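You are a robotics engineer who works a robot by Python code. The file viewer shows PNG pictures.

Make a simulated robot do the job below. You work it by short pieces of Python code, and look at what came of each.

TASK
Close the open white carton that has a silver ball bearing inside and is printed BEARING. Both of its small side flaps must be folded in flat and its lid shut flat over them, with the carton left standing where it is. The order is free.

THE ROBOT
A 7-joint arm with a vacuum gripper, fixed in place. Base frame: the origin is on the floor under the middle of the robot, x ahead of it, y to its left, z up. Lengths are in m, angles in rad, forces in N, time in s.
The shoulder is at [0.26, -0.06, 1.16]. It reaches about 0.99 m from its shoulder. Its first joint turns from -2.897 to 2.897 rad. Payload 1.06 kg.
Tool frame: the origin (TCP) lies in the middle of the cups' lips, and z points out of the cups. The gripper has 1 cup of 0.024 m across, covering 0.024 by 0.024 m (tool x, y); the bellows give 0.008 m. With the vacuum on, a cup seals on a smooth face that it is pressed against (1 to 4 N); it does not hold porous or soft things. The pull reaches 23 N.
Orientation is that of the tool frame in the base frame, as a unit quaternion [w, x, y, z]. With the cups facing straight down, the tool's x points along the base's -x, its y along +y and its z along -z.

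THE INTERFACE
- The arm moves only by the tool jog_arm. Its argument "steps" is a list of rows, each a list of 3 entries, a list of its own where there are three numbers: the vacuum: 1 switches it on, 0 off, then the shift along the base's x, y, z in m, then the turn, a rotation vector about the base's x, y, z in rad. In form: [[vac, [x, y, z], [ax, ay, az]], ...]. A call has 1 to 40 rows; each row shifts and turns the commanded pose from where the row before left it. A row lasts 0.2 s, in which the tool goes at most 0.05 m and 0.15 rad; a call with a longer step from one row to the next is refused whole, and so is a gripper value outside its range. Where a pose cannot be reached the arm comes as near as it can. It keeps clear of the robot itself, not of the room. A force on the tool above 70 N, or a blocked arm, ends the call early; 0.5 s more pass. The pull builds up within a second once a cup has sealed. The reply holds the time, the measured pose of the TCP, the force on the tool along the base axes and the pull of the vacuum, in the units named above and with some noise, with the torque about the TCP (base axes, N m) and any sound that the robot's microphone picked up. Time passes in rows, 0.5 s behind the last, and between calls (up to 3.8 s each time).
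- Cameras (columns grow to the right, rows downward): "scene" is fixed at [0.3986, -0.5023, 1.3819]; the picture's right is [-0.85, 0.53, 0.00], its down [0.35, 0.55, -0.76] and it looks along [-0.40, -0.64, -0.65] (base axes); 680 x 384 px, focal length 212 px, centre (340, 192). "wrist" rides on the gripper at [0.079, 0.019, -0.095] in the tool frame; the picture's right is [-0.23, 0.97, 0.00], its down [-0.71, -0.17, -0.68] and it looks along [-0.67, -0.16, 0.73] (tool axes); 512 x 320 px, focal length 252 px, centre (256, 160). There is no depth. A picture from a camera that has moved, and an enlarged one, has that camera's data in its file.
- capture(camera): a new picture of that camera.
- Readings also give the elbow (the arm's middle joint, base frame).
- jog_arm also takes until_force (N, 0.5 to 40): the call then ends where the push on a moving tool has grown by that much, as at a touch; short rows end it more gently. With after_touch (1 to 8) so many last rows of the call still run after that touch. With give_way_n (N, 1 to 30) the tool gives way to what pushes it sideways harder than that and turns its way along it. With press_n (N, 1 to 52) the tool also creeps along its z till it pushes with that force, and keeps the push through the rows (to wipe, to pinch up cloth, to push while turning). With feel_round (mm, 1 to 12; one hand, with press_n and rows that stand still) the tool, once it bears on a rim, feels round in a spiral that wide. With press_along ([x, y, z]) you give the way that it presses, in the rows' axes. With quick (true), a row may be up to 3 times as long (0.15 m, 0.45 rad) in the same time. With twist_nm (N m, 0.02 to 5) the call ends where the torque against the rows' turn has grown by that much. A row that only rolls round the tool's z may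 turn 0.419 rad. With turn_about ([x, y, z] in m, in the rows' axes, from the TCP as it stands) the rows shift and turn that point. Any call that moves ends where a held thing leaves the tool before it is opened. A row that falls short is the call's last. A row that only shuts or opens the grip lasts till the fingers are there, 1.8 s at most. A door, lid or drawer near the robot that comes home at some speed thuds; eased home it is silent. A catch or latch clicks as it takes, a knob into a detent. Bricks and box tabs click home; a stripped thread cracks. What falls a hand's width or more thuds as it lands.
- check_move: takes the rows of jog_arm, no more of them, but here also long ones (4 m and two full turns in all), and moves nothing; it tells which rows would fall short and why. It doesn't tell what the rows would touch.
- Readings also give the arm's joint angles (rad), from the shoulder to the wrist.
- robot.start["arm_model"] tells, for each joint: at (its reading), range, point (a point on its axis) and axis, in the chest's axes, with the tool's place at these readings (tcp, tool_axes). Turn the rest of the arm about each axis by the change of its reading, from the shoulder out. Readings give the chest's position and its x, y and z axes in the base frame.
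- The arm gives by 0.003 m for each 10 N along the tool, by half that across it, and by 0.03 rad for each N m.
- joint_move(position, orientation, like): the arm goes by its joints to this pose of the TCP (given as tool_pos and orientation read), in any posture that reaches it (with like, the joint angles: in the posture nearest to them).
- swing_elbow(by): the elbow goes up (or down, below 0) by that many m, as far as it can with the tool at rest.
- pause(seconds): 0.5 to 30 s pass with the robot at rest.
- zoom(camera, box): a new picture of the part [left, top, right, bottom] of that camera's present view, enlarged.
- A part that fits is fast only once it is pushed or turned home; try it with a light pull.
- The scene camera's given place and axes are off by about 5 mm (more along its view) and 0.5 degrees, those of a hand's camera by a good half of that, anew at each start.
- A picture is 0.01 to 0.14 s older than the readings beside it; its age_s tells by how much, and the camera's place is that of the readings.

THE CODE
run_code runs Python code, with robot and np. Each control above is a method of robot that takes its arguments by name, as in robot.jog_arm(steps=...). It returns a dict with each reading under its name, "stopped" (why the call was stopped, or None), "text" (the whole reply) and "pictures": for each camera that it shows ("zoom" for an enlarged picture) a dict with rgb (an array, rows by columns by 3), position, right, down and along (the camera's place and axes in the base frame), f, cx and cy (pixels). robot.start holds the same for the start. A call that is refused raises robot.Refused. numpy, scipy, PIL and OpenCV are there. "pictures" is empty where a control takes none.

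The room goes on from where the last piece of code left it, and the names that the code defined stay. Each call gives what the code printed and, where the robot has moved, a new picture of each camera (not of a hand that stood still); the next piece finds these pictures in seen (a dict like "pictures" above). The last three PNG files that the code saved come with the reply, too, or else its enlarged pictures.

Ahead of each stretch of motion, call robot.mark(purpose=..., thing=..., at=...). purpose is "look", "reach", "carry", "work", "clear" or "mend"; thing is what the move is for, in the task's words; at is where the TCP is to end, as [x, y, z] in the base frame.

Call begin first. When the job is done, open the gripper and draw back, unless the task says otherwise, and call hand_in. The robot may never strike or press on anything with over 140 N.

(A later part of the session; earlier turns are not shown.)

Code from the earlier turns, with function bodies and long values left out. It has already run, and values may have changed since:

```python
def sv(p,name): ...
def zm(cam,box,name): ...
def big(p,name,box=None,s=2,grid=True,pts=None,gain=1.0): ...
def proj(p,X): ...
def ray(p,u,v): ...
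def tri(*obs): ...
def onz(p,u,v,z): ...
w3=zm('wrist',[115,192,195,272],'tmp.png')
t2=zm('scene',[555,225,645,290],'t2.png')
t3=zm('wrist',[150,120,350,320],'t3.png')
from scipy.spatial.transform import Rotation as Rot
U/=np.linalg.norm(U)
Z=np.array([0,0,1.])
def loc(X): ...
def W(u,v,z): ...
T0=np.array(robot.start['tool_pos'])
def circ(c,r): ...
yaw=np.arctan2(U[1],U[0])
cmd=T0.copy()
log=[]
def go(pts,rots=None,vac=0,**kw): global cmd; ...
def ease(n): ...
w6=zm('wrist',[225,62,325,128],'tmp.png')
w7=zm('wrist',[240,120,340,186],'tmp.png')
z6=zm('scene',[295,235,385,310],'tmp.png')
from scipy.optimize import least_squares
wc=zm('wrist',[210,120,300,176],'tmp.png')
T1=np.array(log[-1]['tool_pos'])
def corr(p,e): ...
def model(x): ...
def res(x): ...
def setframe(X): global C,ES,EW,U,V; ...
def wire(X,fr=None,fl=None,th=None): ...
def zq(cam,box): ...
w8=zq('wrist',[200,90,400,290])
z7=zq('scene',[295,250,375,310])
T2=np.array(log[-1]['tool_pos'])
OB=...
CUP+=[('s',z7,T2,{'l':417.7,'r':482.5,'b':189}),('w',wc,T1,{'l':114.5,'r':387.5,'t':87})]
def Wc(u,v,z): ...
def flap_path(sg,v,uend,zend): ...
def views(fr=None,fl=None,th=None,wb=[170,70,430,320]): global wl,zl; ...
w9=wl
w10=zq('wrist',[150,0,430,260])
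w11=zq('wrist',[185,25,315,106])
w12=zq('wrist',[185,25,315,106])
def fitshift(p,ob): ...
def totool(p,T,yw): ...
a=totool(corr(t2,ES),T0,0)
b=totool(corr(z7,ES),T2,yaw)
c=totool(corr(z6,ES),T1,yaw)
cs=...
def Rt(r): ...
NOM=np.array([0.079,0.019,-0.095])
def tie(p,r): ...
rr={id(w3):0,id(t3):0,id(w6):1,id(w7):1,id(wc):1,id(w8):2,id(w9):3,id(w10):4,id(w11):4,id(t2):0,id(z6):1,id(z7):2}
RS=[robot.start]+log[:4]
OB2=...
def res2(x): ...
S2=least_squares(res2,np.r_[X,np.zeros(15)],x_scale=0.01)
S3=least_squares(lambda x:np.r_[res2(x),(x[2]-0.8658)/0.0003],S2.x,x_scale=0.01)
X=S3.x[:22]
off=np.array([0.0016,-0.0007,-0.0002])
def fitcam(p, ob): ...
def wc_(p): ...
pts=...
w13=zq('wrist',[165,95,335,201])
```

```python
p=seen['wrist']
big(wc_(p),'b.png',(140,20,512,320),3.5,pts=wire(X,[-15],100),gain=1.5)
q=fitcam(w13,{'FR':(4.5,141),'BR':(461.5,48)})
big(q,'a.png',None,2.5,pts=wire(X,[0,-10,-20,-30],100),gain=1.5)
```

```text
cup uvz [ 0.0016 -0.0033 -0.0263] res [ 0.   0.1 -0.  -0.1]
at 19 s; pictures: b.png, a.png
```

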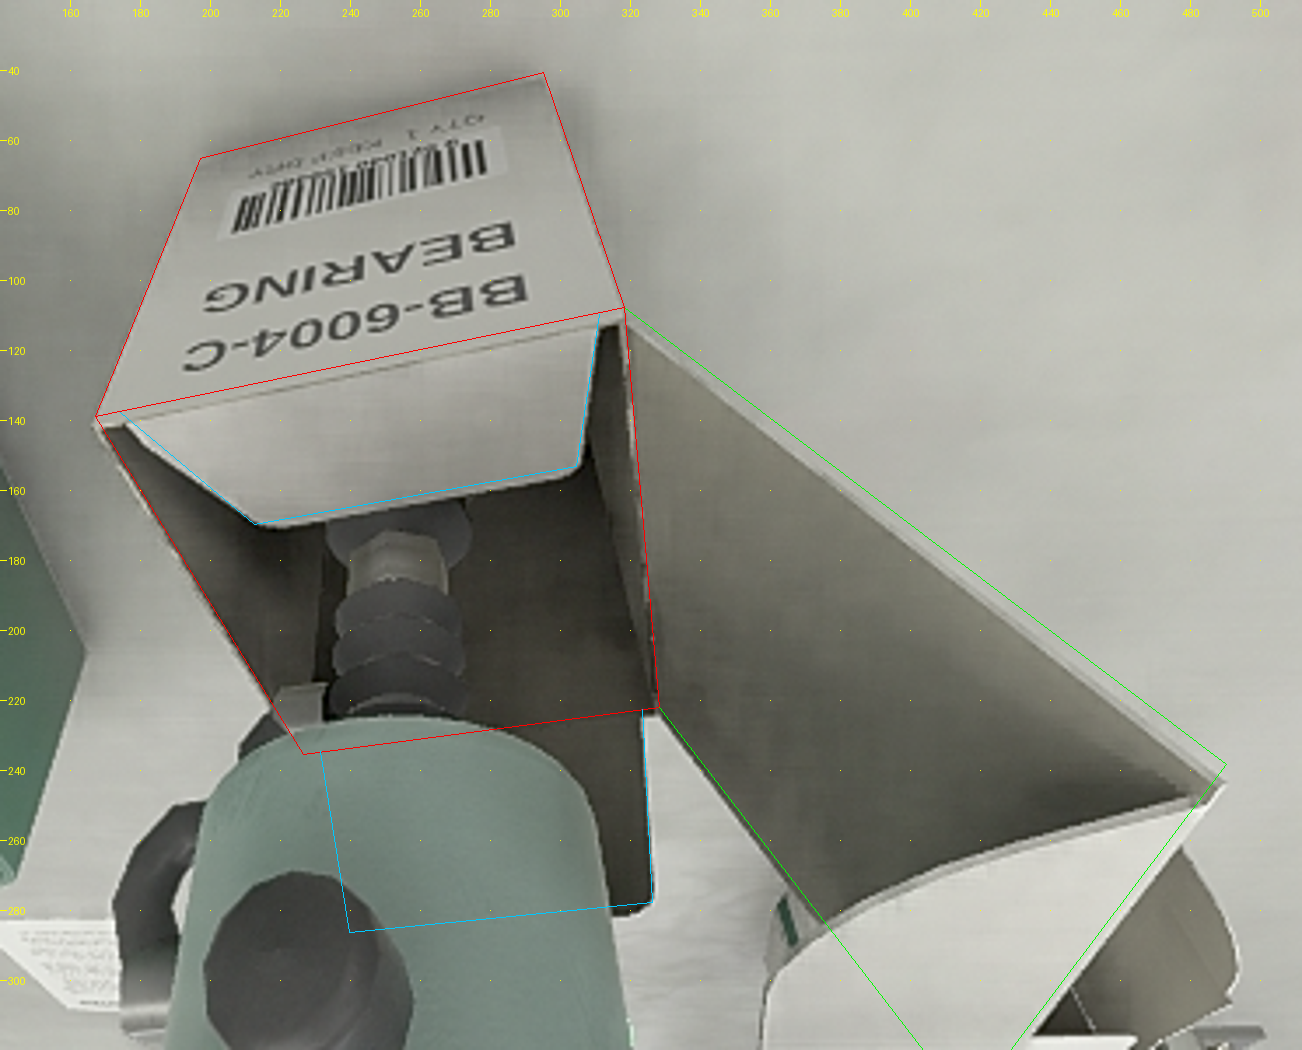

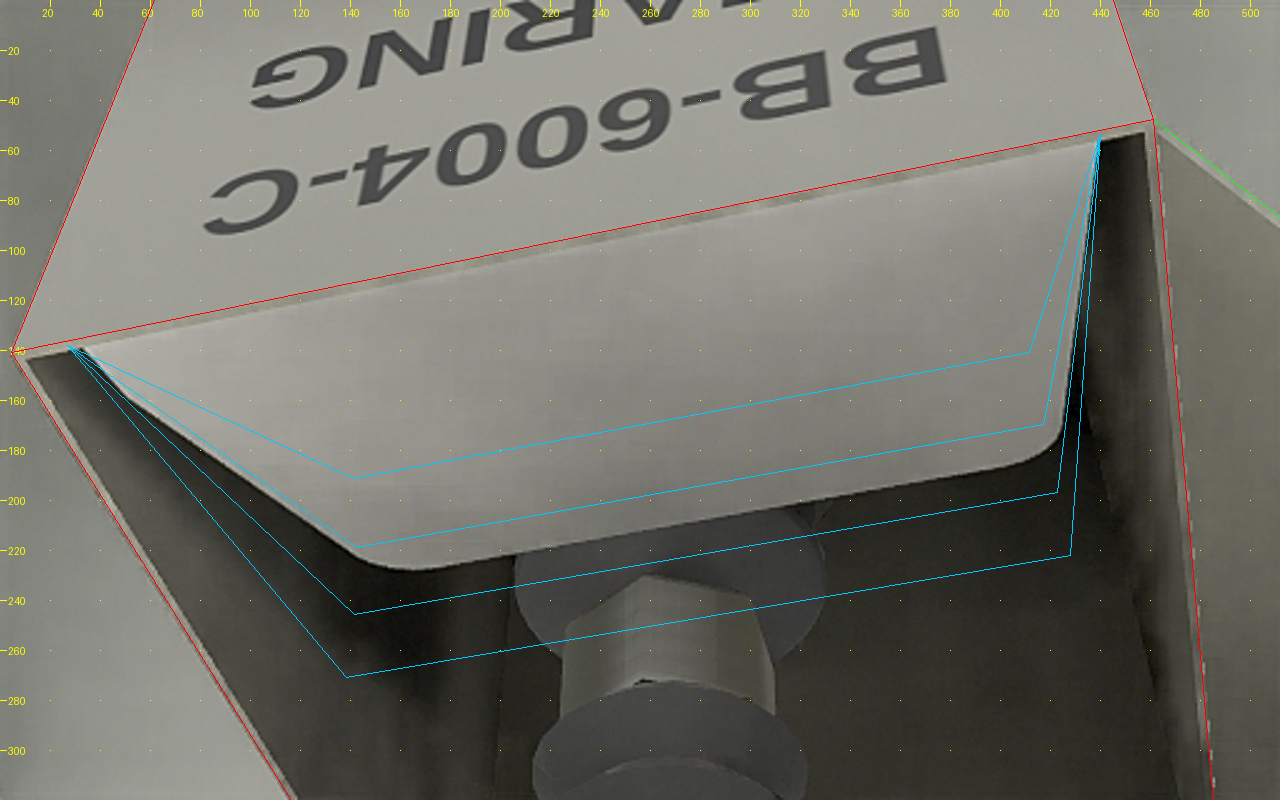

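```python
pts=[Wc(u,-0.003,z) for u,z in [(0.0002,-0.0255),(0.0,-0.024),(0.0,-0.022),(0.0,-0.020),(0.0,-0.018),(0.0,-0.016),(0.0,-0.014)]]
robot.mark(purpose='mend',thing='near side flap of the BEARING carton, folded past flat',at=[float(x) for x in pts[-1]])
r=go(pts+[pts[-1]]*2)
w14=zq('wrist',[165,80,335,186])
big(wc_(w14),'a.png',None,2.5,pts=wire(X,[10,0,-10,-20],100),gain=1.5)
```

```text
clock: 21.1
tool_pos: [0.2803, -0.7524, 0.8521]
orientation: [0.0, 0.286, 0.958, 0.001]
force: [0.0, -0.3, -0.2]
mean force: [0.07, 0.05, 0.27]
moment: [-0.02, -0.01, -0.01]
pull: 0.0
joint angles: [1.41, 1.192, -0.061, 1.145, 0.077, 0.808, -0.908]
elbow: [0.3207, -0.4535, 1.2767]
joints allow a turn about the tool's z of: [4.363, -2.793]
chest position: [0.2606, -0.0007, 1.159]
chest axes: [[1.0, 0.0, -0.0008], [0.0, 1.0, 0.0016], [0.0008, -0.0016, 1.0]]
local [-0.0007 -0.0035 -0.014 ] cmd [ 0.0017 -0.0027 -0.0142]
at 21 s; pictures: scene, wrist, a.png
```

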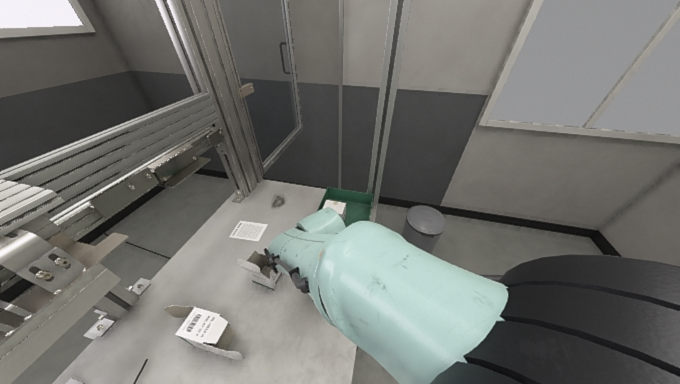

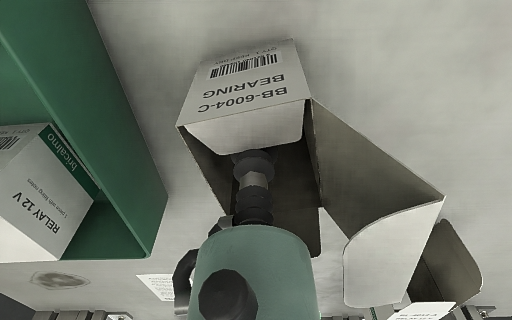

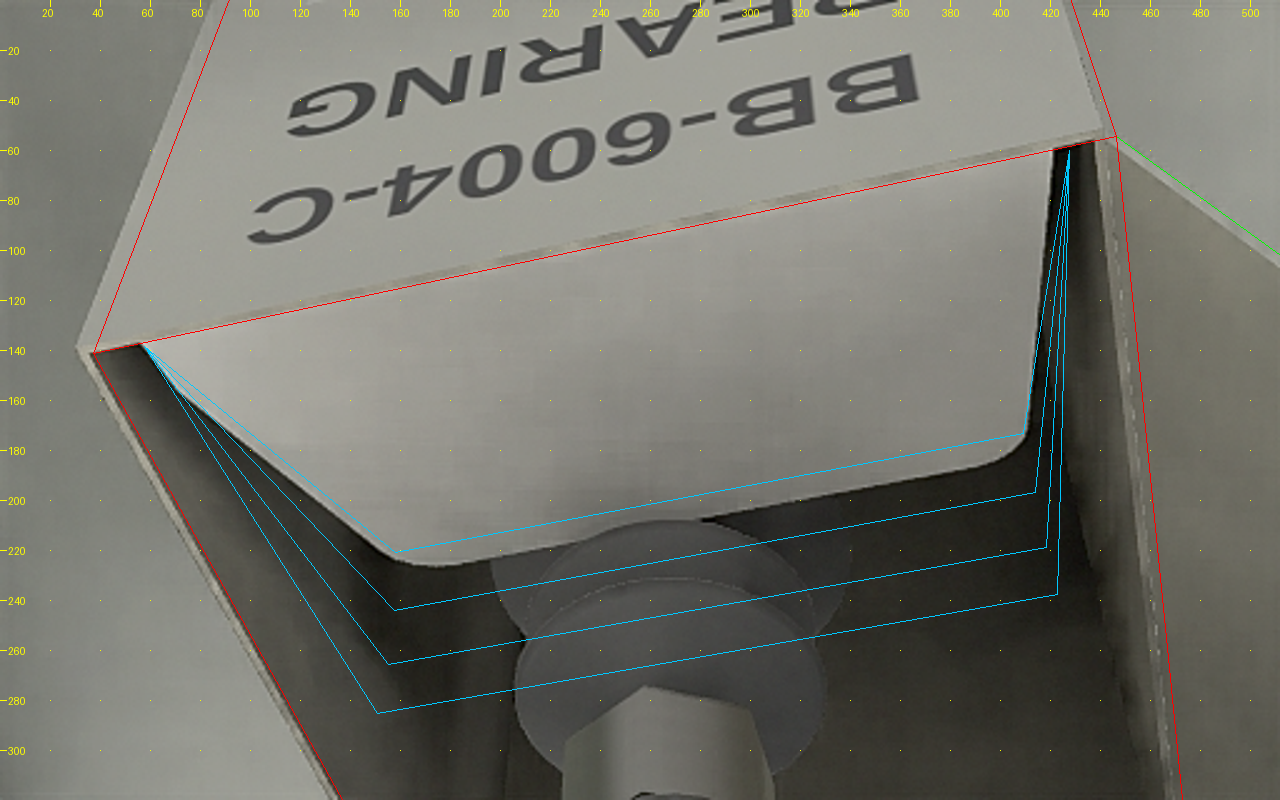

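```python
def flapang(q,uv,sg=-1):
    def f(x):
        a=x[0];return proj(q,W(sg*(0.0344-0.026*np.cos(a)),x[1],0.026*np.sin(a)))-uv
    s=least_squares(f,[-0.1,0.0],x_scale=[.1,.01]);return np.degrees(s.x[0])
q=fitcam(w14,{'FR':(30.5,139),'BR':(441,51.5)});print(flapang(q,(350,194.5)))
pts=[Wc(0.0003,-0.003,z) for z in [-0.0125,-0.011,-0.0095,-0.008,-0.0065,-0.005]]
robot.mark(purpose='mend',thing='near side flap of the BEARING carton, folded past flat',at=[float(x) for x in pts[-1]])
r=go(pts+[pts[-1]]*2)
w15=zq('wrist',[165,75,335,181])
big(wc_(w15),'a.png',None,2.5,pts=wire(X,[10,0,-10,-20],100),gain=1.5)
```

```text
cup uvz [-0.     -0.0029 -0.0141] res [ 0.  0. -0. -0.]
-15.133764657204733
clock: 22.8
tool_pos: [0.2803, -0.7526, 0.8609]
orientation: [0.0, 0.286, 0.958, 0.001]
force: [0.7, -0.7, -0.3]
mean force: [0.58, 0.31, 0.16]
moment: [-0.01, 0.01, -0.03]
pull: 0.1
joint angles: [1.412, 1.176, -0.061, 1.152, 0.077, 0.817, -0.909]
elbow: [0.3194, -0.4517, 1.2831]
joints allow a turn about the tool's z of: [4.363, -2.793]
chest position: [0.2606, -0.0007, 1.159]
chest axes: [[1.0, 0.0, -0.0008], [0.0, 1.0, 0.0016], [0.0008, -0.0016, 1.0]]
heard: thud
local [-0.0006 -0.0037 -0.0052] cmd [ 0.002  -0.0027 -0.0052]
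at 23 s; pictures: scene, wrist, a.png
```

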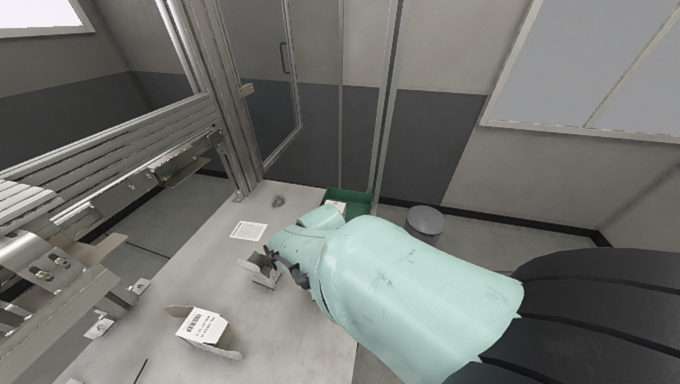

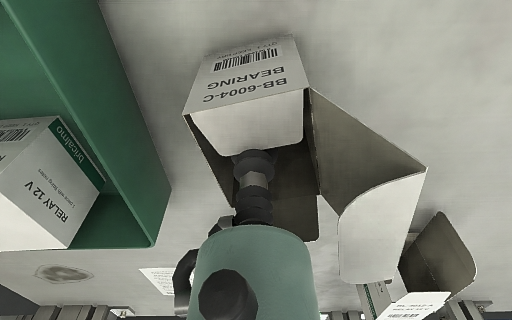

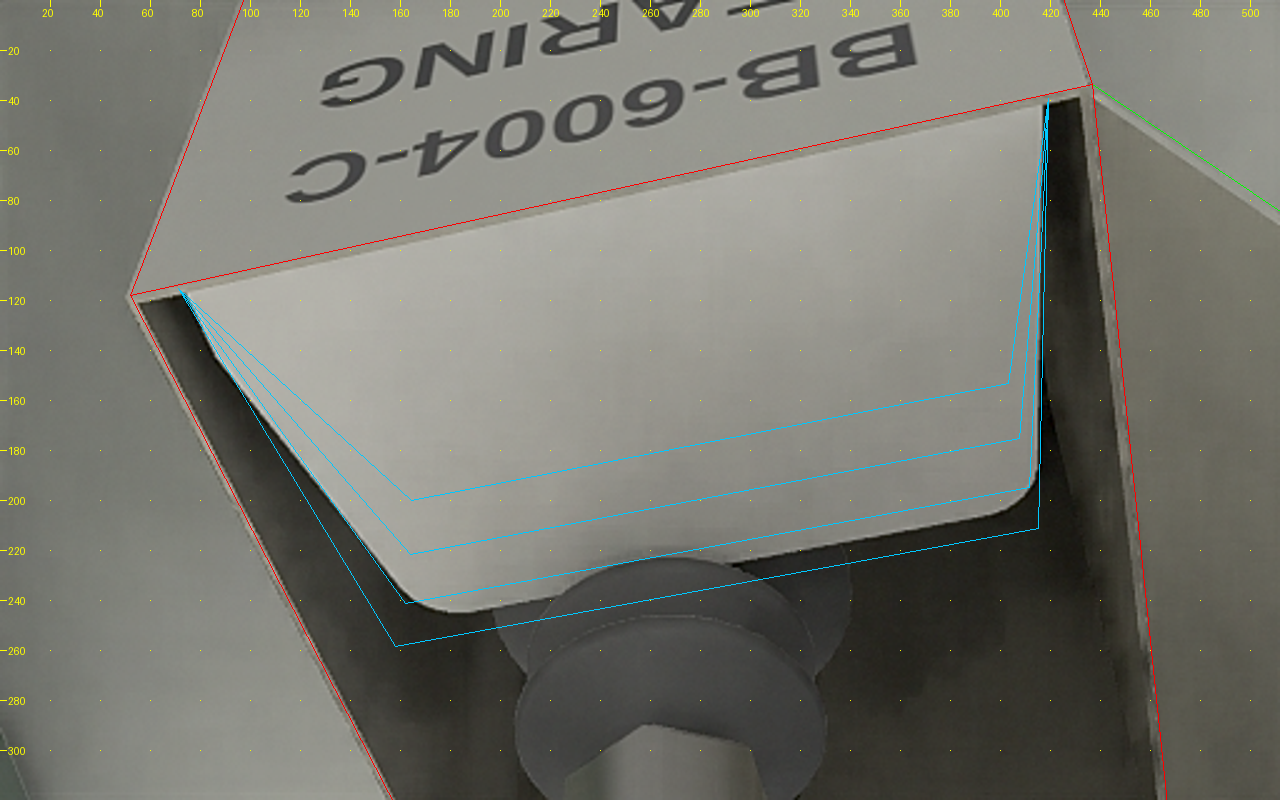

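```python
q=fitcam(w15,{'FR':(50,118.5),'BR':(436,34)});print(flapang(q,(350,214.5)))
pts=[Wc(u,-0.003,z) for u,z in [(0.003,-0.0052),(0.007,-0.005),(0.009,-0.001),(0.010,0.008),(0.012,0.021),(0.017,0.032),(0.028,0.037),(0.042,0.038),(0.054,0.035),(0.0595,0.028),(0.059,0.022)]]
robot.mark(purpose='reach',thing='far side flap of the BEARING carton',at=[float(x) for x in pts[-1]])
r=go(pts)
o=[(0.055,0.021)]
for a in [102,92,82,72,62,52,42,32,23,16]:
    ar=np.radians(a);o.append((0.0345-0.0215*np.cos(ar)+0.0125,0.0215*np.sin(ar)))
o+=[(0.022,0.0045),(0.015,0.004),(0.008,0.004),(0.003,0.0035),(0.002,0.0025),(0.002,0.0016),(0.002,0.001),(0.002,0.0007)]
pts=[Wc(u,-0.003,z) for u,z in o]
if r['stopped'] is None:
    robot.mark(purpose='work',thing='far side flap of the BEARING carton',at=[float(x) for x in pts[-1]])
    r=go(pts)
w16=zq('wrist',[150,60,390,260])
big(wc_(w16),'a.png',(64,0,448,320),3,pts=wire(X,0,0),gain=1.5)
```

```text
cup uvz [-0.0003 -0.0035 -0.0055] res [ 0.   0.2 -0.  -0.1]
3.9565951320723927
clock: 25.4
tool_pos: [0.331, -0.784, 0.8887]
orientation: [-0.001, 0.286, 0.958, 0.001]
force: [-0.1, -0.4, 0.4]
moment: [0.02, 0.02, 0.04]
pull: 0.0
joint angles: [1.363, 1.218, -0.04, 0.963, 0.045, 0.962, -0.826]
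elbow: [0.3395, -0.4529, 1.2659]
joints allow a turn about the tool's z of: [4.014, -2.618]
chest position: [0.2607, -0.0007, 1.159]
chest axes: [[1.0, 0.0, -0.0008], [0.0, 1.0, 0.0017], [0.0008, -0.0017, 1.0]]
local [ 0.059  -0.0022  0.0226] cmd [ 0.0607 -0.0027  0.0218]
clock: 29.4
tool_pos: [0.2828, -0.7535, 0.8672]
orientation: [-0.001, 0.286, 0.958, 0.0]
force: [0.3, -0.4, -0.5]
moment: [0.02, -0.02, 0.01]
pull: 0.1
joint angles: [1.41, 1.169, -0.058, 1.147, 0.072, 0.827, -0.902]
elbow: [0.3192, -0.4496, 1.2863]
joints allow a turn about the tool's z of: [4.363, -2.793]
chest position: [0.2606, -0.0007, 1.159]
chest axes: [[1.0, 0.0, -0.0008], [0.0, 1.0, 0.0016], [0.0008, -0.0016, 1.0]]
local [ 0.002  -0.0031  0.0011] cmd [ 0.0037 -0.0027  0.0005]
at 29 s; pictures: scene, wrist, a.png
```

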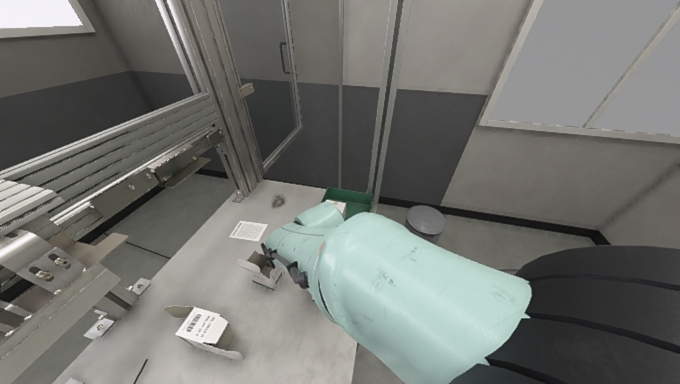

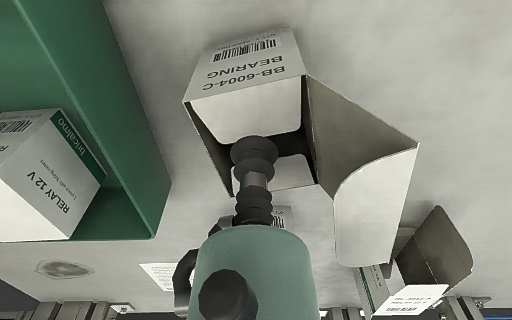

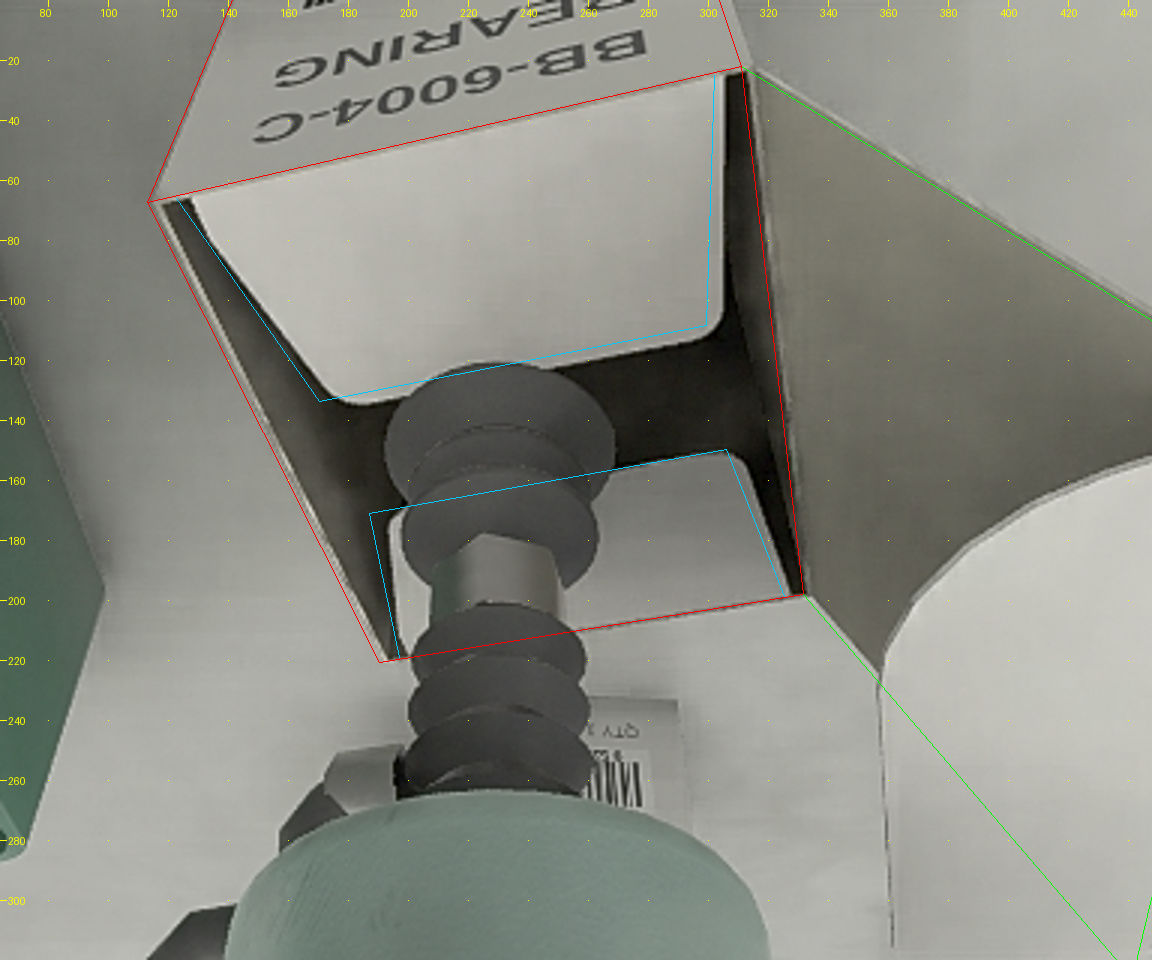

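```python
q=fitcam(w16,{'FR':(115,67),'BR':(314.5,21.5),'BL':(333.3,198.5),'FL':(192.5,220.5)});print(flapang(q,(280,116.7)),flapang(q,(285,153.7),1))
pts=[Wc(0.001,v,z) for v,z in [(-0.003,0.005),(-0.003,0.018),(-0.002,0.038),(0.001,0.056),(0.011,0.066),(0.030,0.069),(0.050,0.067),(0.064,0.061),(0.068,0.053),(0.066,0.047)]]
robot.mark(purpose='reach',thing='lid of the BEARING carton',at=[float(x) for x in pts[-1]])
r=go(pts)
def lidpt(a,rr=0.048):
    a=np.radians(a);return Wc(0.0,0.0272-rr*np.cos(a)+0.0125+0.0004*np.sin(a),rr*np.sin(a)+0.0008*np.cos(a))
pts=[Wc(0,0.062,0.045)]+[lidpt(a) for a in [112,107,101,95,89,83]]
robot.mark(purpose='work',thing='lid of the BEARING carton',at=[float(x) for x in lidpt(0)])
r=go(pts)
w17=zq('wrist',[90,0,370,240])
big(wc_(w17),'a.png',(64,0,448,320),3,pts=wire(X,0,0,83),gain=1.3)
```

```text
cup uvz [ 0.0021 -0.0038  0.0009] res [ 0.2  0.1 -0.3 -0.   0.6 -0.3 -0.4  0.2]
4.2665624183264494 0.15956973412321182
clock: 31.8
tool_pos: [0.3198, -0.6945, 0.9135]
orientation: [-0.001, 0.286, 0.958, 0.0]
force: [-0.5, 0.9, -0.2]
moment: [-0.02, 0.01, -0.01]
pull: 0.1
joint angles: [1.316, 0.977, -0.091, 1.436, 0.11, 0.733, -0.869]
elbow: [0.3496, -0.4141, 1.3585]
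joints allow a turn about the tool's z of: [4.363, -2.967]
chest position: [0.2607, -0.0005, 1.159]
chest axes: [[1.0, 0.0001, -0.0008], [-0.0001, 1.0, 0.0015], [0.0008, -0.0015, 1.0]]
local [0.0006 0.0666 0.0474] cmd [0.0027 0.0663 0.0468]
clock: 33.5
tool_pos: [0.3008, -0.7226, 0.9133]
orientation: [-0.001, 0.285, 0.959, 0.001]
force: [0.1, -0.6, 0.8]
moment: [0.0, -0.02, 0.03]
pull: 0.2
joint angles: [1.361, 1.021, -0.077, 1.33, 0.091, 0.794, -0.888]
elbow: [0.3331, -0.4279, 1.3435]
joints allow a turn about the tool's z of: [4.363, -2.793]
chest position: [0.2606, -0.0006, 1.159]
chest axes: [[1.0, 0.0001, -0.0008], [-0.0001, 1.0, 0.0016], [0.0008, -0.0016, 1.0]]
local [0.0001 0.0326 0.0472] cmd [0.0017 0.0345 0.0475]
at 34 s; pictures: scene, wrist, a.png
```

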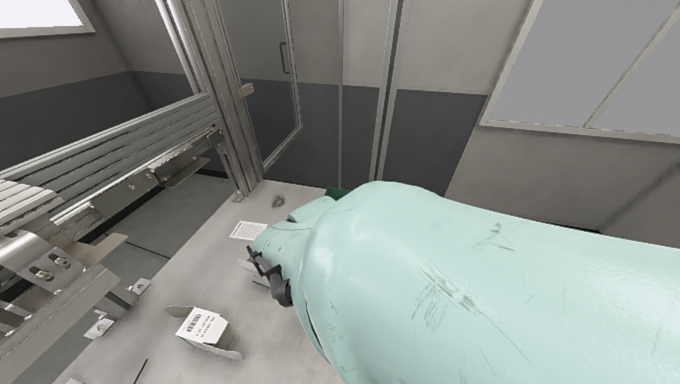

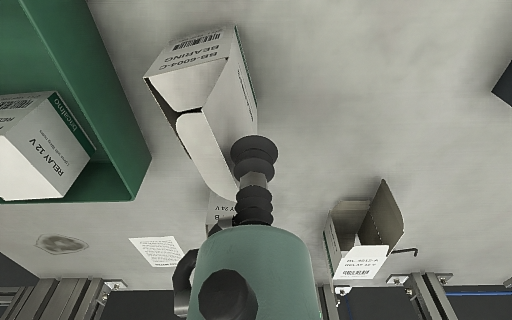

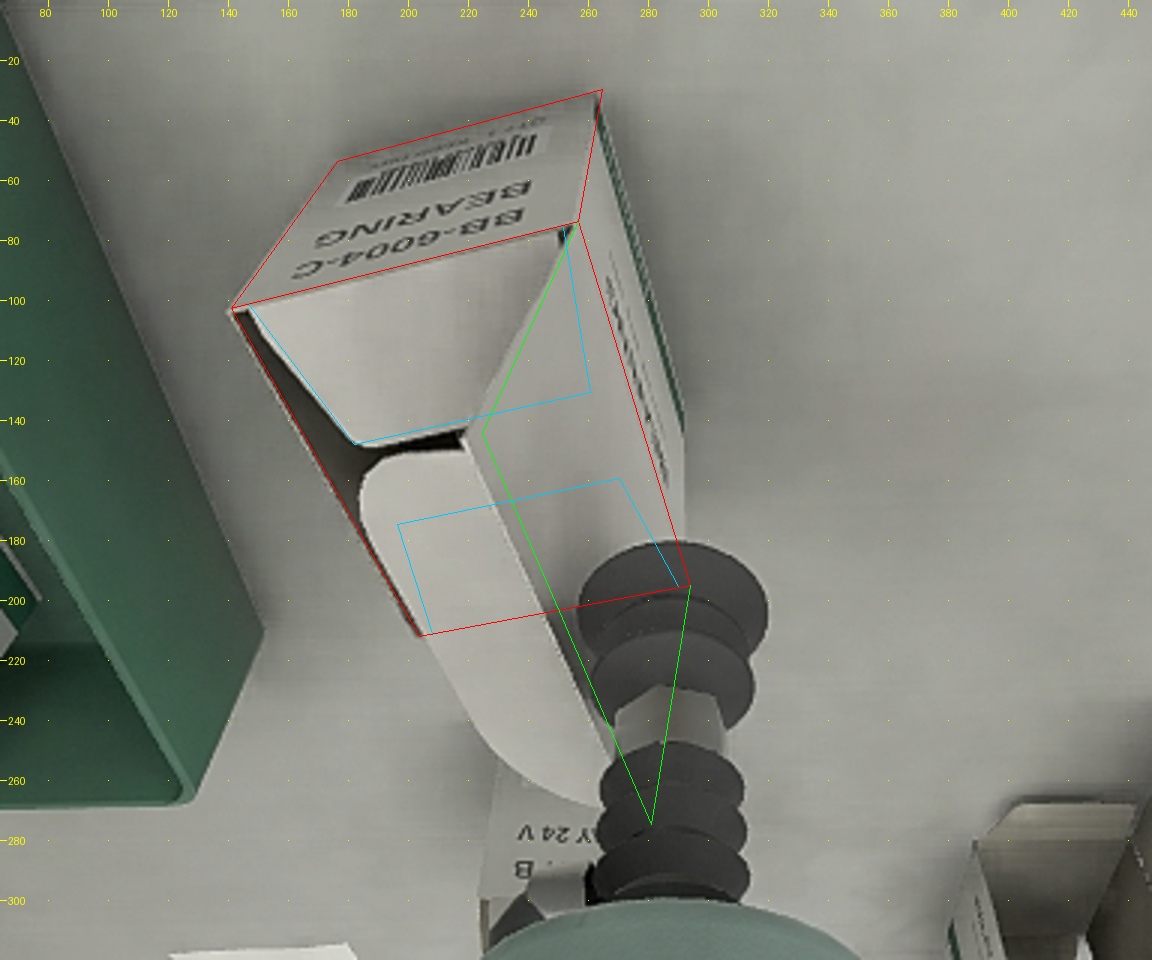

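```python
pts=[lidpt(a) for a in [79,73,66,59,52,45,39,34,30,27]]
r=go(pts)
w18=zq('wrist',[140,50,340,230])
big(wc_(w18),'a.png',(70,0,440,320),3.3,pts=wire(X,None,None,27),gain=1.3)
w19=zq('wrist',[165,110,265,200])
big(wc_(w19),'b.png',(70,0,440,320),3,gain=1.5)
```

```text
clock: 35.8
tool_pos: [0.2803, -0.7517, 0.887]
orientation: [-0.002, 0.286, 0.958, 0.0]
force: [-0.2, -0.5, -0.5]
moment: [0.01, -0.03, -0.01]
pull: 0.1
joint angles: [1.414, 1.129, -0.056, 1.169, 0.066, 0.846, -0.904]
elbow: [0.319, -0.4464, 1.2992]
joints allow a turn about the tool's z of: [4.363, -2.793]
chest position: [0.2606, -0.0007, 1.159]
chest axes: [[1.0, 0.0, -0.0008], [0.0, 1.0, 0.0017], [0.0008, -0.0017, 1.0]]
local [-0.0011 -0.0029  0.0209] cmd [ 0.0017 -0.0026  0.0223]
at 36 s; pictures: scene, wrist, a.png, b.png
```

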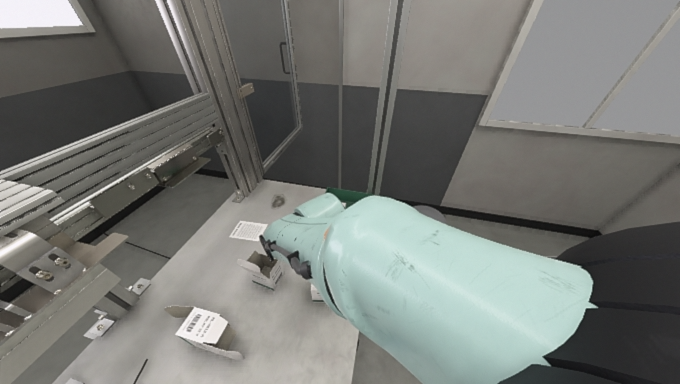

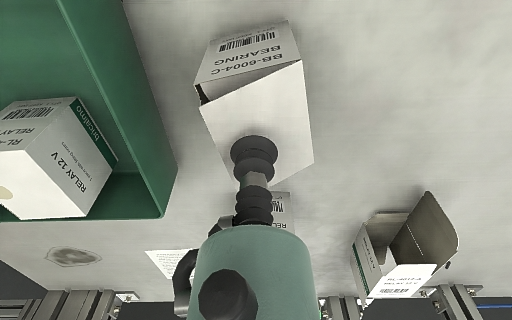

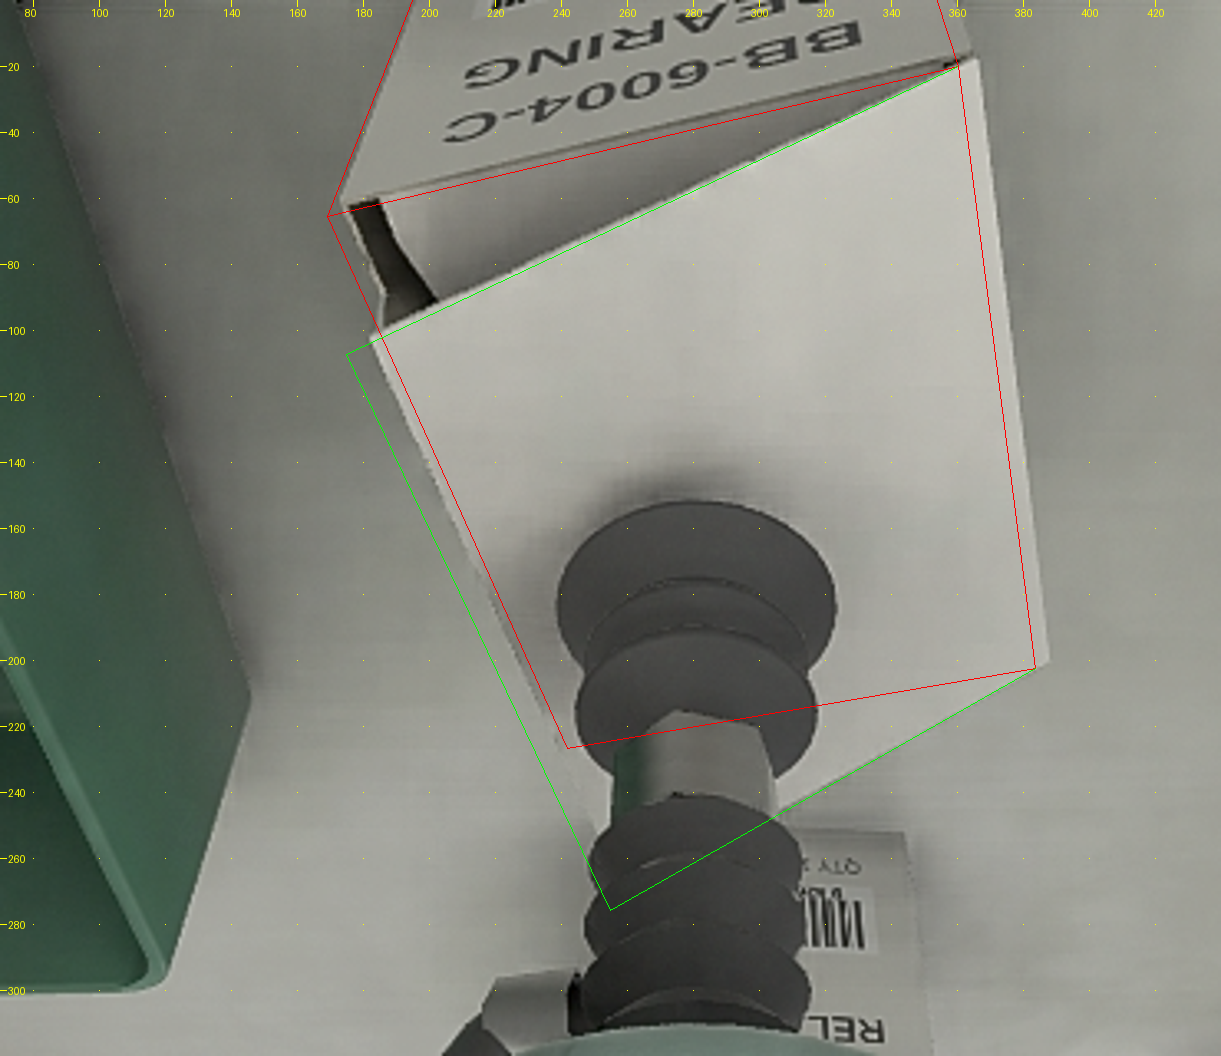

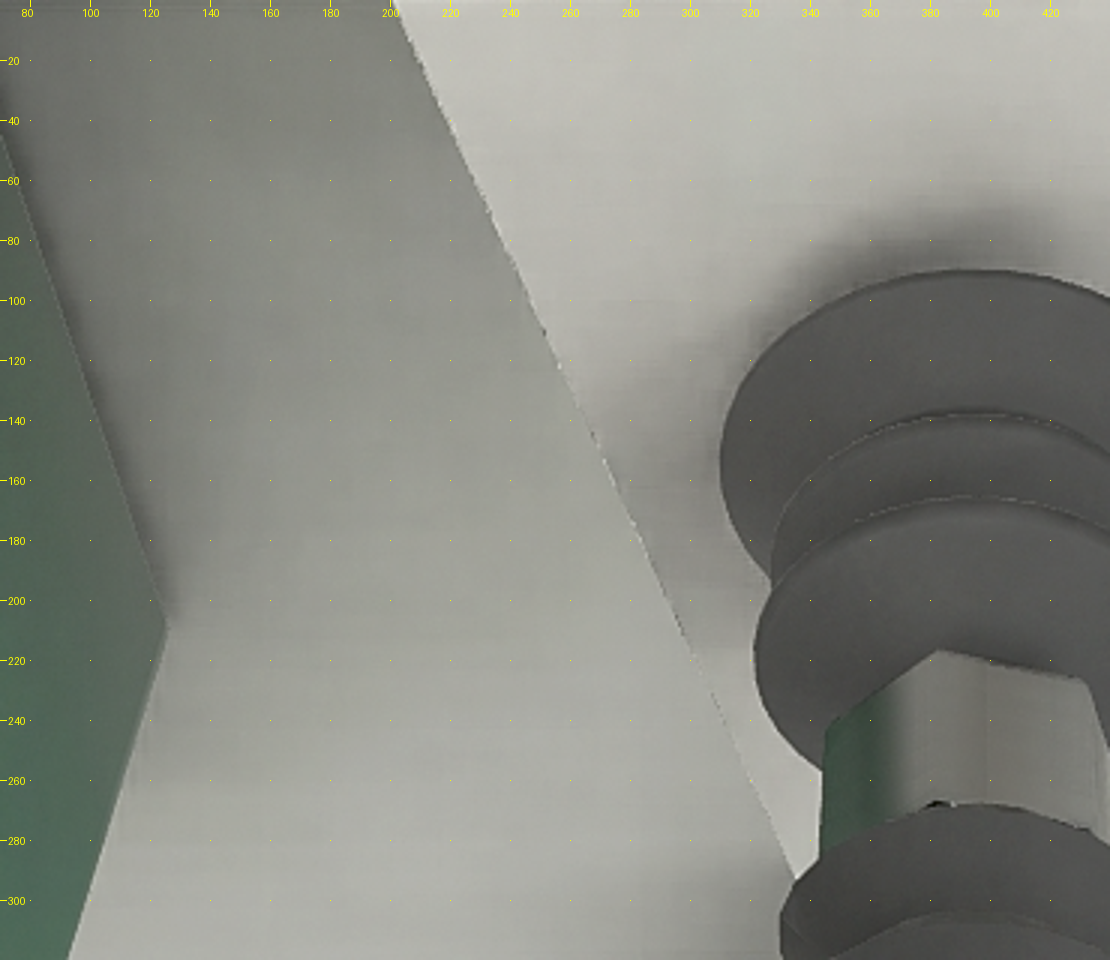

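```python
q=fitcam(w18,{'FR':(172.7,61.5),'BR':(364.5,16),'BL':(387,199.5)})
pts=[lidpt(a) for a in [25,23,21,18,15,12,9,6,4,2.5,1.2,0]]
e=pts[-1]
pts+=[e-Z*0.001,e-Z*0.002]
robot.mark(purpose='work',thing='lid of the BEARING carton',at=[float(x) for x in pts[-1]])
r=go(pts+[pts[-1]]*3,until_force=3.5)
w20=zq('wrist',[140,20,360,230])
big(wc_(w20),'a.png',(70,0,440,320),3.3,pts=wire(X,None,None,0),gain=1.2)
w21=zq('wrist',[170,55,320,130])
big(wc_(w21),'b.png',None,2.5,gain=1.3)
```

```text
cup uvz [-0.0004 -0.0042  0.0215] res [ 0.1  0.1  0.  -0.2 -0.2  0.1]
clock: 39.4
tool_pos: [0.2772, -0.7575, 0.8661]
orientation: [-0.001, 0.286, 0.958, 0.0]
force: [0.4, 0.1, 2.4]
mean force: [0.32, 0.74, 2.42]
moment: [-0.05, 0.0, 0.0]
pull: 0.0
joint angles: [1.422, 1.178, -0.051, 1.131, 0.061, 0.834, -0.904]
elbow: [0.3172, -0.4544, 1.2819]
joints allow a turn about the tool's z of: [4.363, -2.793]
chest position: [0.2606, -0.0005, 1.159]
chest axes: [[1.0, 0.0, -0.0008], [0.0, 1.0, 0.0015], [0.0008, -0.0015, 1.0]]
local [-0.0005 -0.0095  0.    ] cmd [ 0.0017 -0.008  -0.0014]
at 39 s; pictures: scene, wrist, a.png, b.png
```

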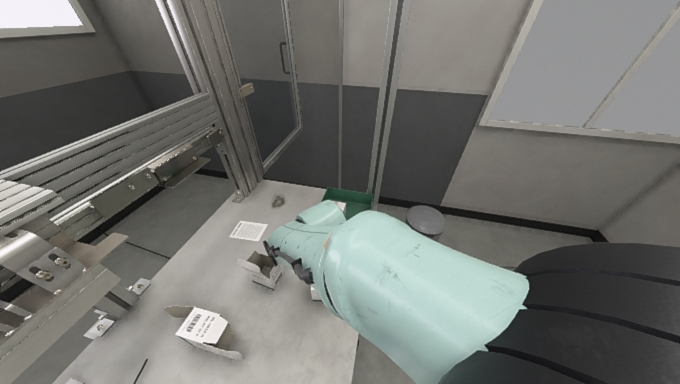

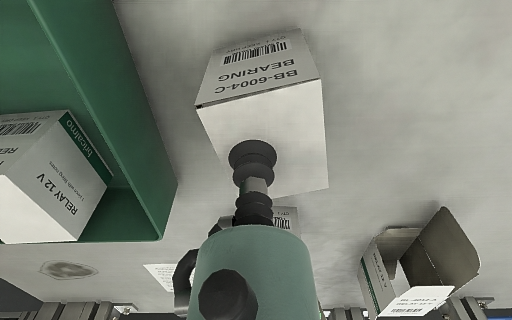

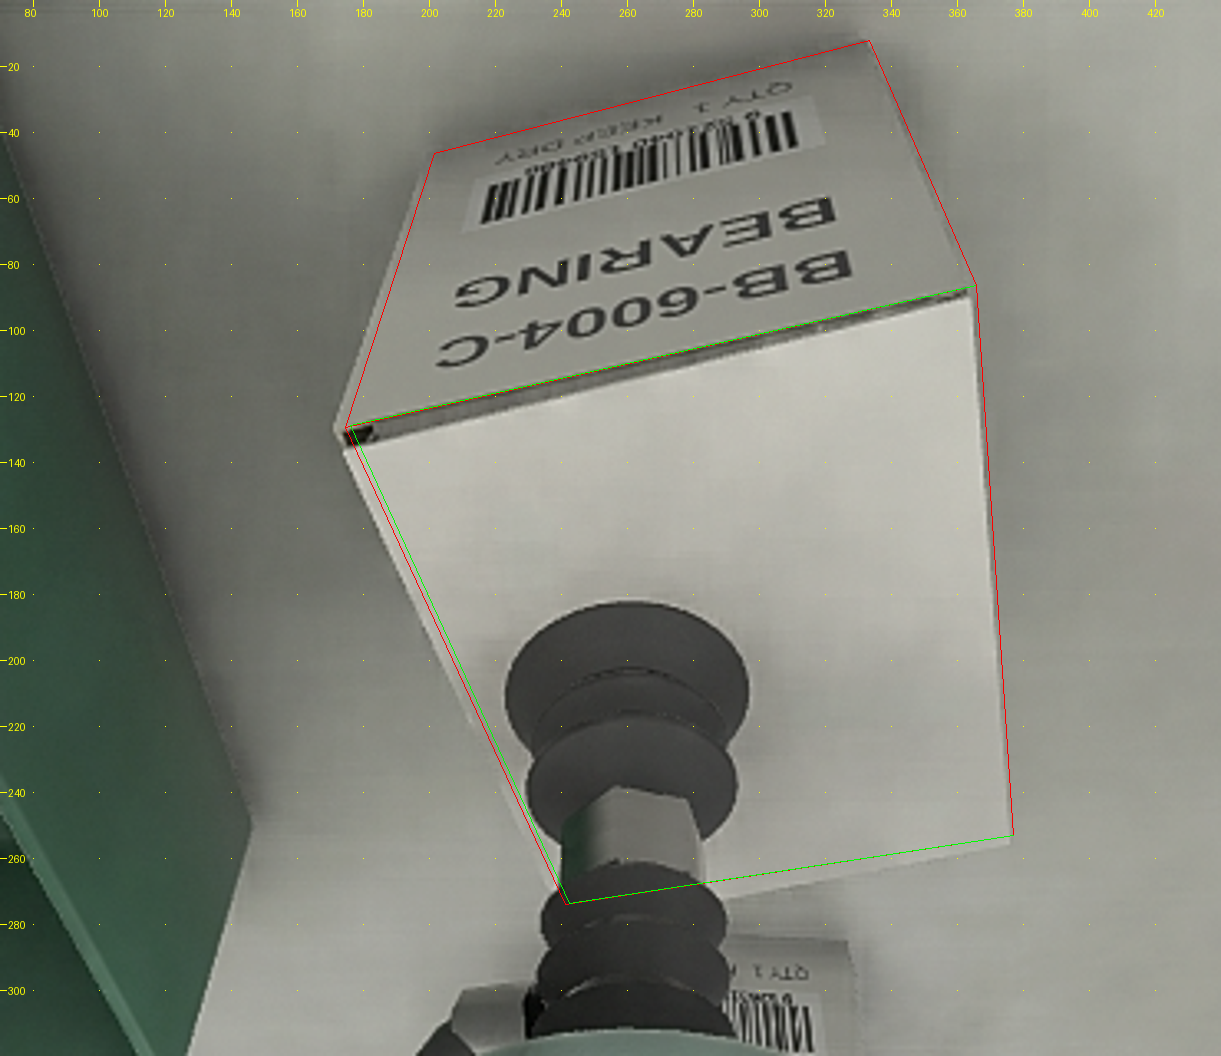

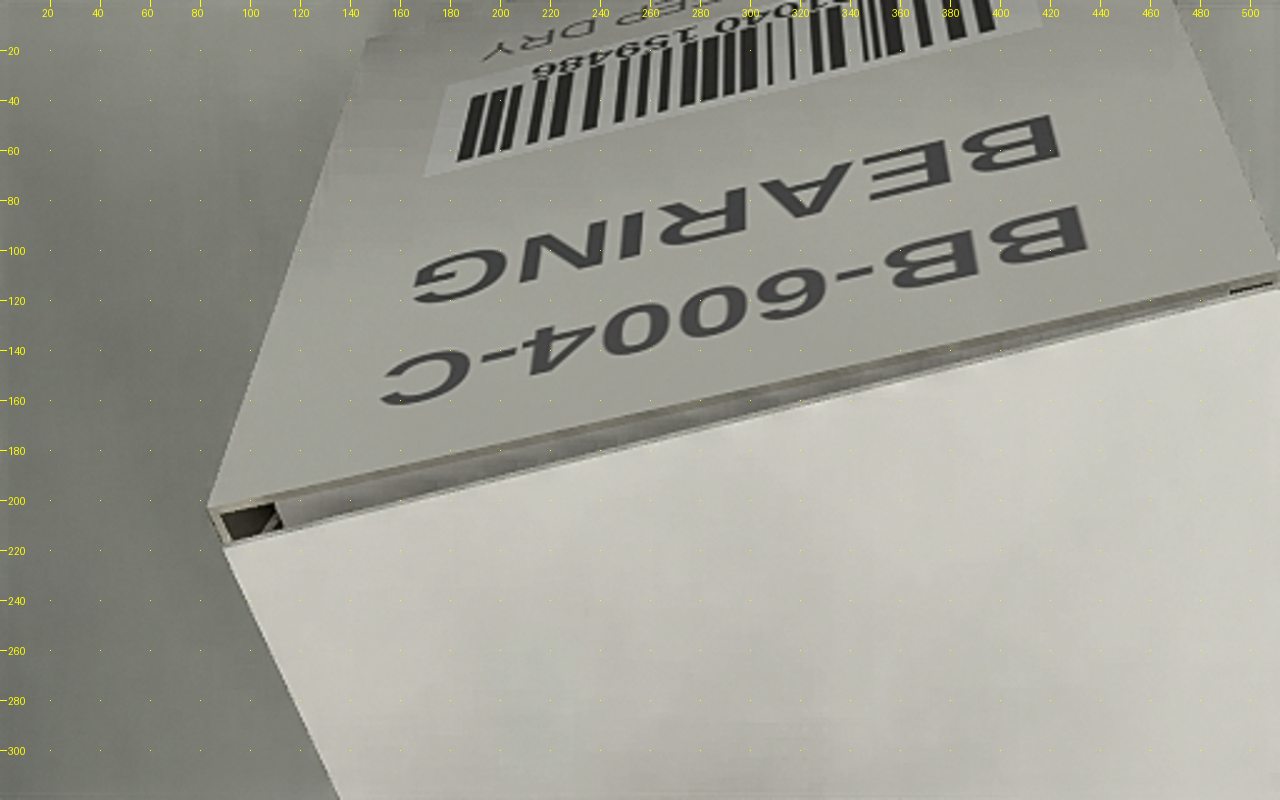

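```python
q=fitcam(w21,{'FR':(83,203),'BR':(511,108)})
def onu(q,uv,u):
    o,d=ray(q,*uv);return loc(o+d*((W(u,0,0)-o)@U)/(d@U))
print(onu(q,(89,219),-0.0347),onu(q,(511,116),-0.0347))
e=cmd.copy()
pts=[e-Z*0.0009*i for i in range(1,6)]
robot.mark(purpose='work',thing='lid of the BEARING carton',at=[float(x) for x in pts[-1]])
r=go(pts+[pts[-1]]*3,until_force=6)
w22=zq('wrist',[180,55,330,130])
big(wc_(w22),'b.png',None,2.5,gain=1.3)
```

```text
cup uvz [-0.0003 -0.0085 -0.0001] res [ 0.1  0.5 -0.1 -0.5]
[-0.0347 -0.0257  0.0043] [-0.0347  0.027   0.002 ]
clock: 41.2
tool_pos: [0.2775, -0.7583, 0.8623]
orientation: [-0.001, 0.286, 0.958, 0.0]
force: [-0.8, -0.7, 4.4]
mean force: [-0.7, -1.19, 3.8]
moment: [0.03, -0.06, 0.01]
pull: 0.0
joint angles: [1.424, 1.183, -0.049, 1.127, 0.061, 0.833, -0.904]
elbow: [0.3164, -0.4546, 1.2813]
joints allow a turn about the tool's z of: [4.363, -2.793]
chest position: [0.2605, -0.0006, 1.159]
chest axes: [[1.0, 0.0, -0.0007], [0.0, 1.0, 0.0016], [0.0007, -0.0016, 1.0]]
local [ 0.0002 -0.01   -0.0038] cmd [ 0.0017 -0.008  -0.0059]
at 41 s; pictures: scene, wrist, b.png
```

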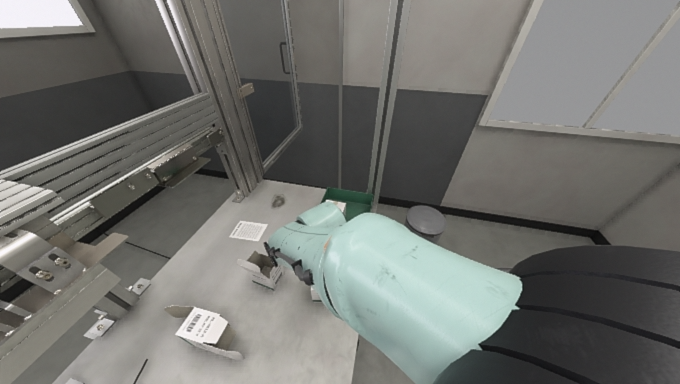

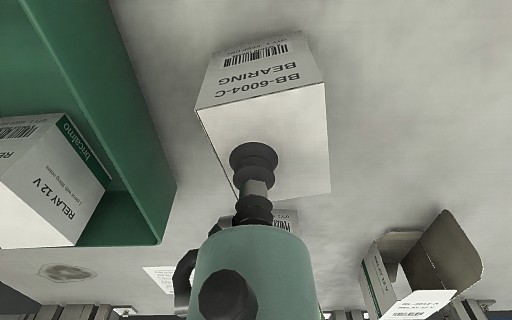

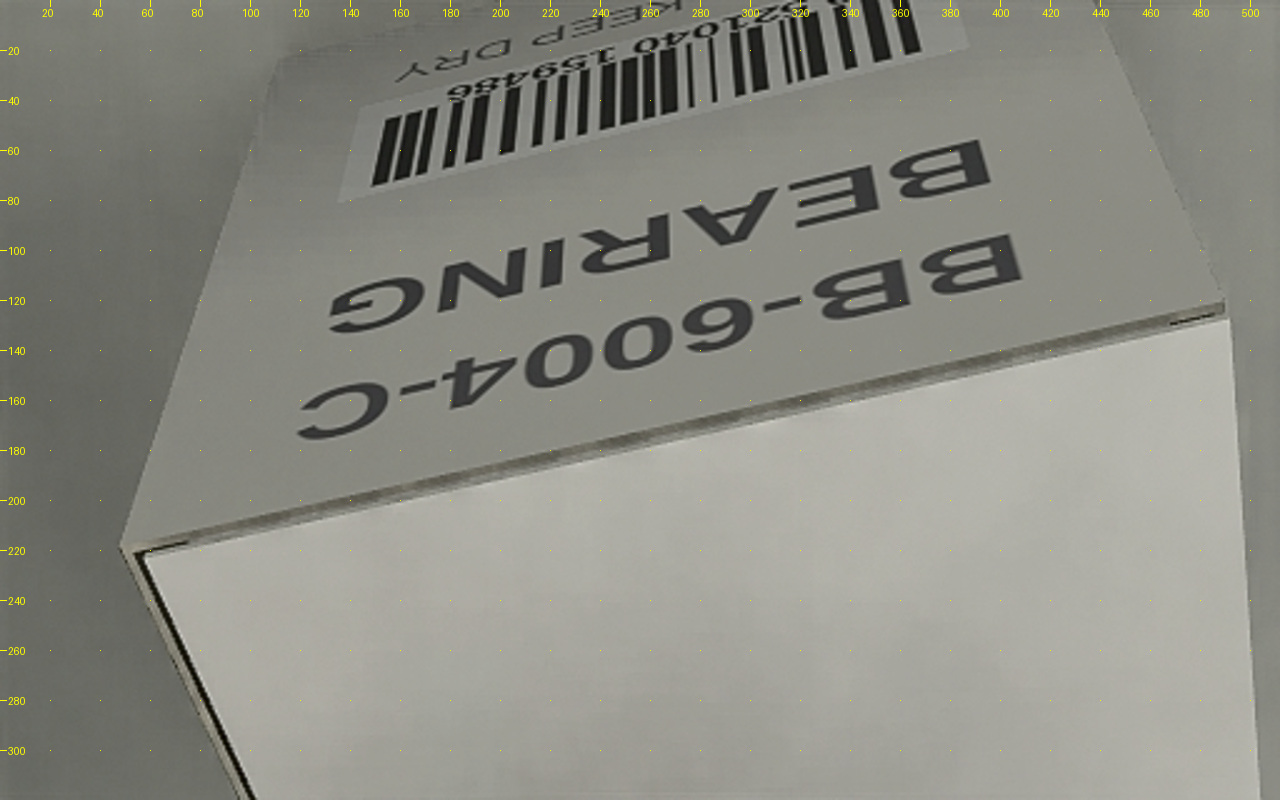

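```python
pts=[Wc(u,-0.0085,z) for u,z in [(0,-0.003),(0,0.002),(0,0.009),(-0.001,0.021),(-0.006,0.040),(-0.017,0.063),(-0.033,0.086),(-0.051,0.106),(-0.066,0.120),(-0.076,0.127),(-0.080,0.130)]]
robot.mark(purpose='clear',thing='BEARING carton',at=[float(x) for x in pts[-1]])
r=go(pts)
r=robot.pause(seconds=3);log.append(r)
w23=zq('wrist',[215,55,335,165]);z9=zq('scene',[290,250,360,315]);z10=zq('scene',[150,175,395,375])
big(wc_(w23),'a.png',(70,0,440,320),3,grid=False,gain=1.2)
big(corr(z9,ES),'b.png',(200,70,500,340),3.5,pts=wire(X,None,None,0),gain=1.2)
sv(z10,'c.png')
```

```text
clock: 43.7
tool_pos: [0.211, -0.715, 0.9975]
orientation: [-0.001, 0.284, 0.959, 0.001]
force: [0.9, 0.4, -0.1]
moment: [0.02, -0.02, 0.01]
pull: 0.1
joint angles: [1.496, 0.878, -0.079, 1.37, 0.077, 0.897, -1.016]
elbow: [0.2814, -0.4046, 1.3947]
joints allow a turn about the tool's z of: [4.538, -2.793]
chest position: [0.2605, -0.0005, 1.159]
chest axes: [[1.0, 0.0, -0.0007], [0.0, 1.0, 0.0015], [0.0007, -0.0015, 1.0]]
local [-0.0791 -0.0102  0.1314] cmd [-0.0783 -0.0082  0.1298]
at 47 s; pictures: scene, wrist, a.png, b.png, c.png
```

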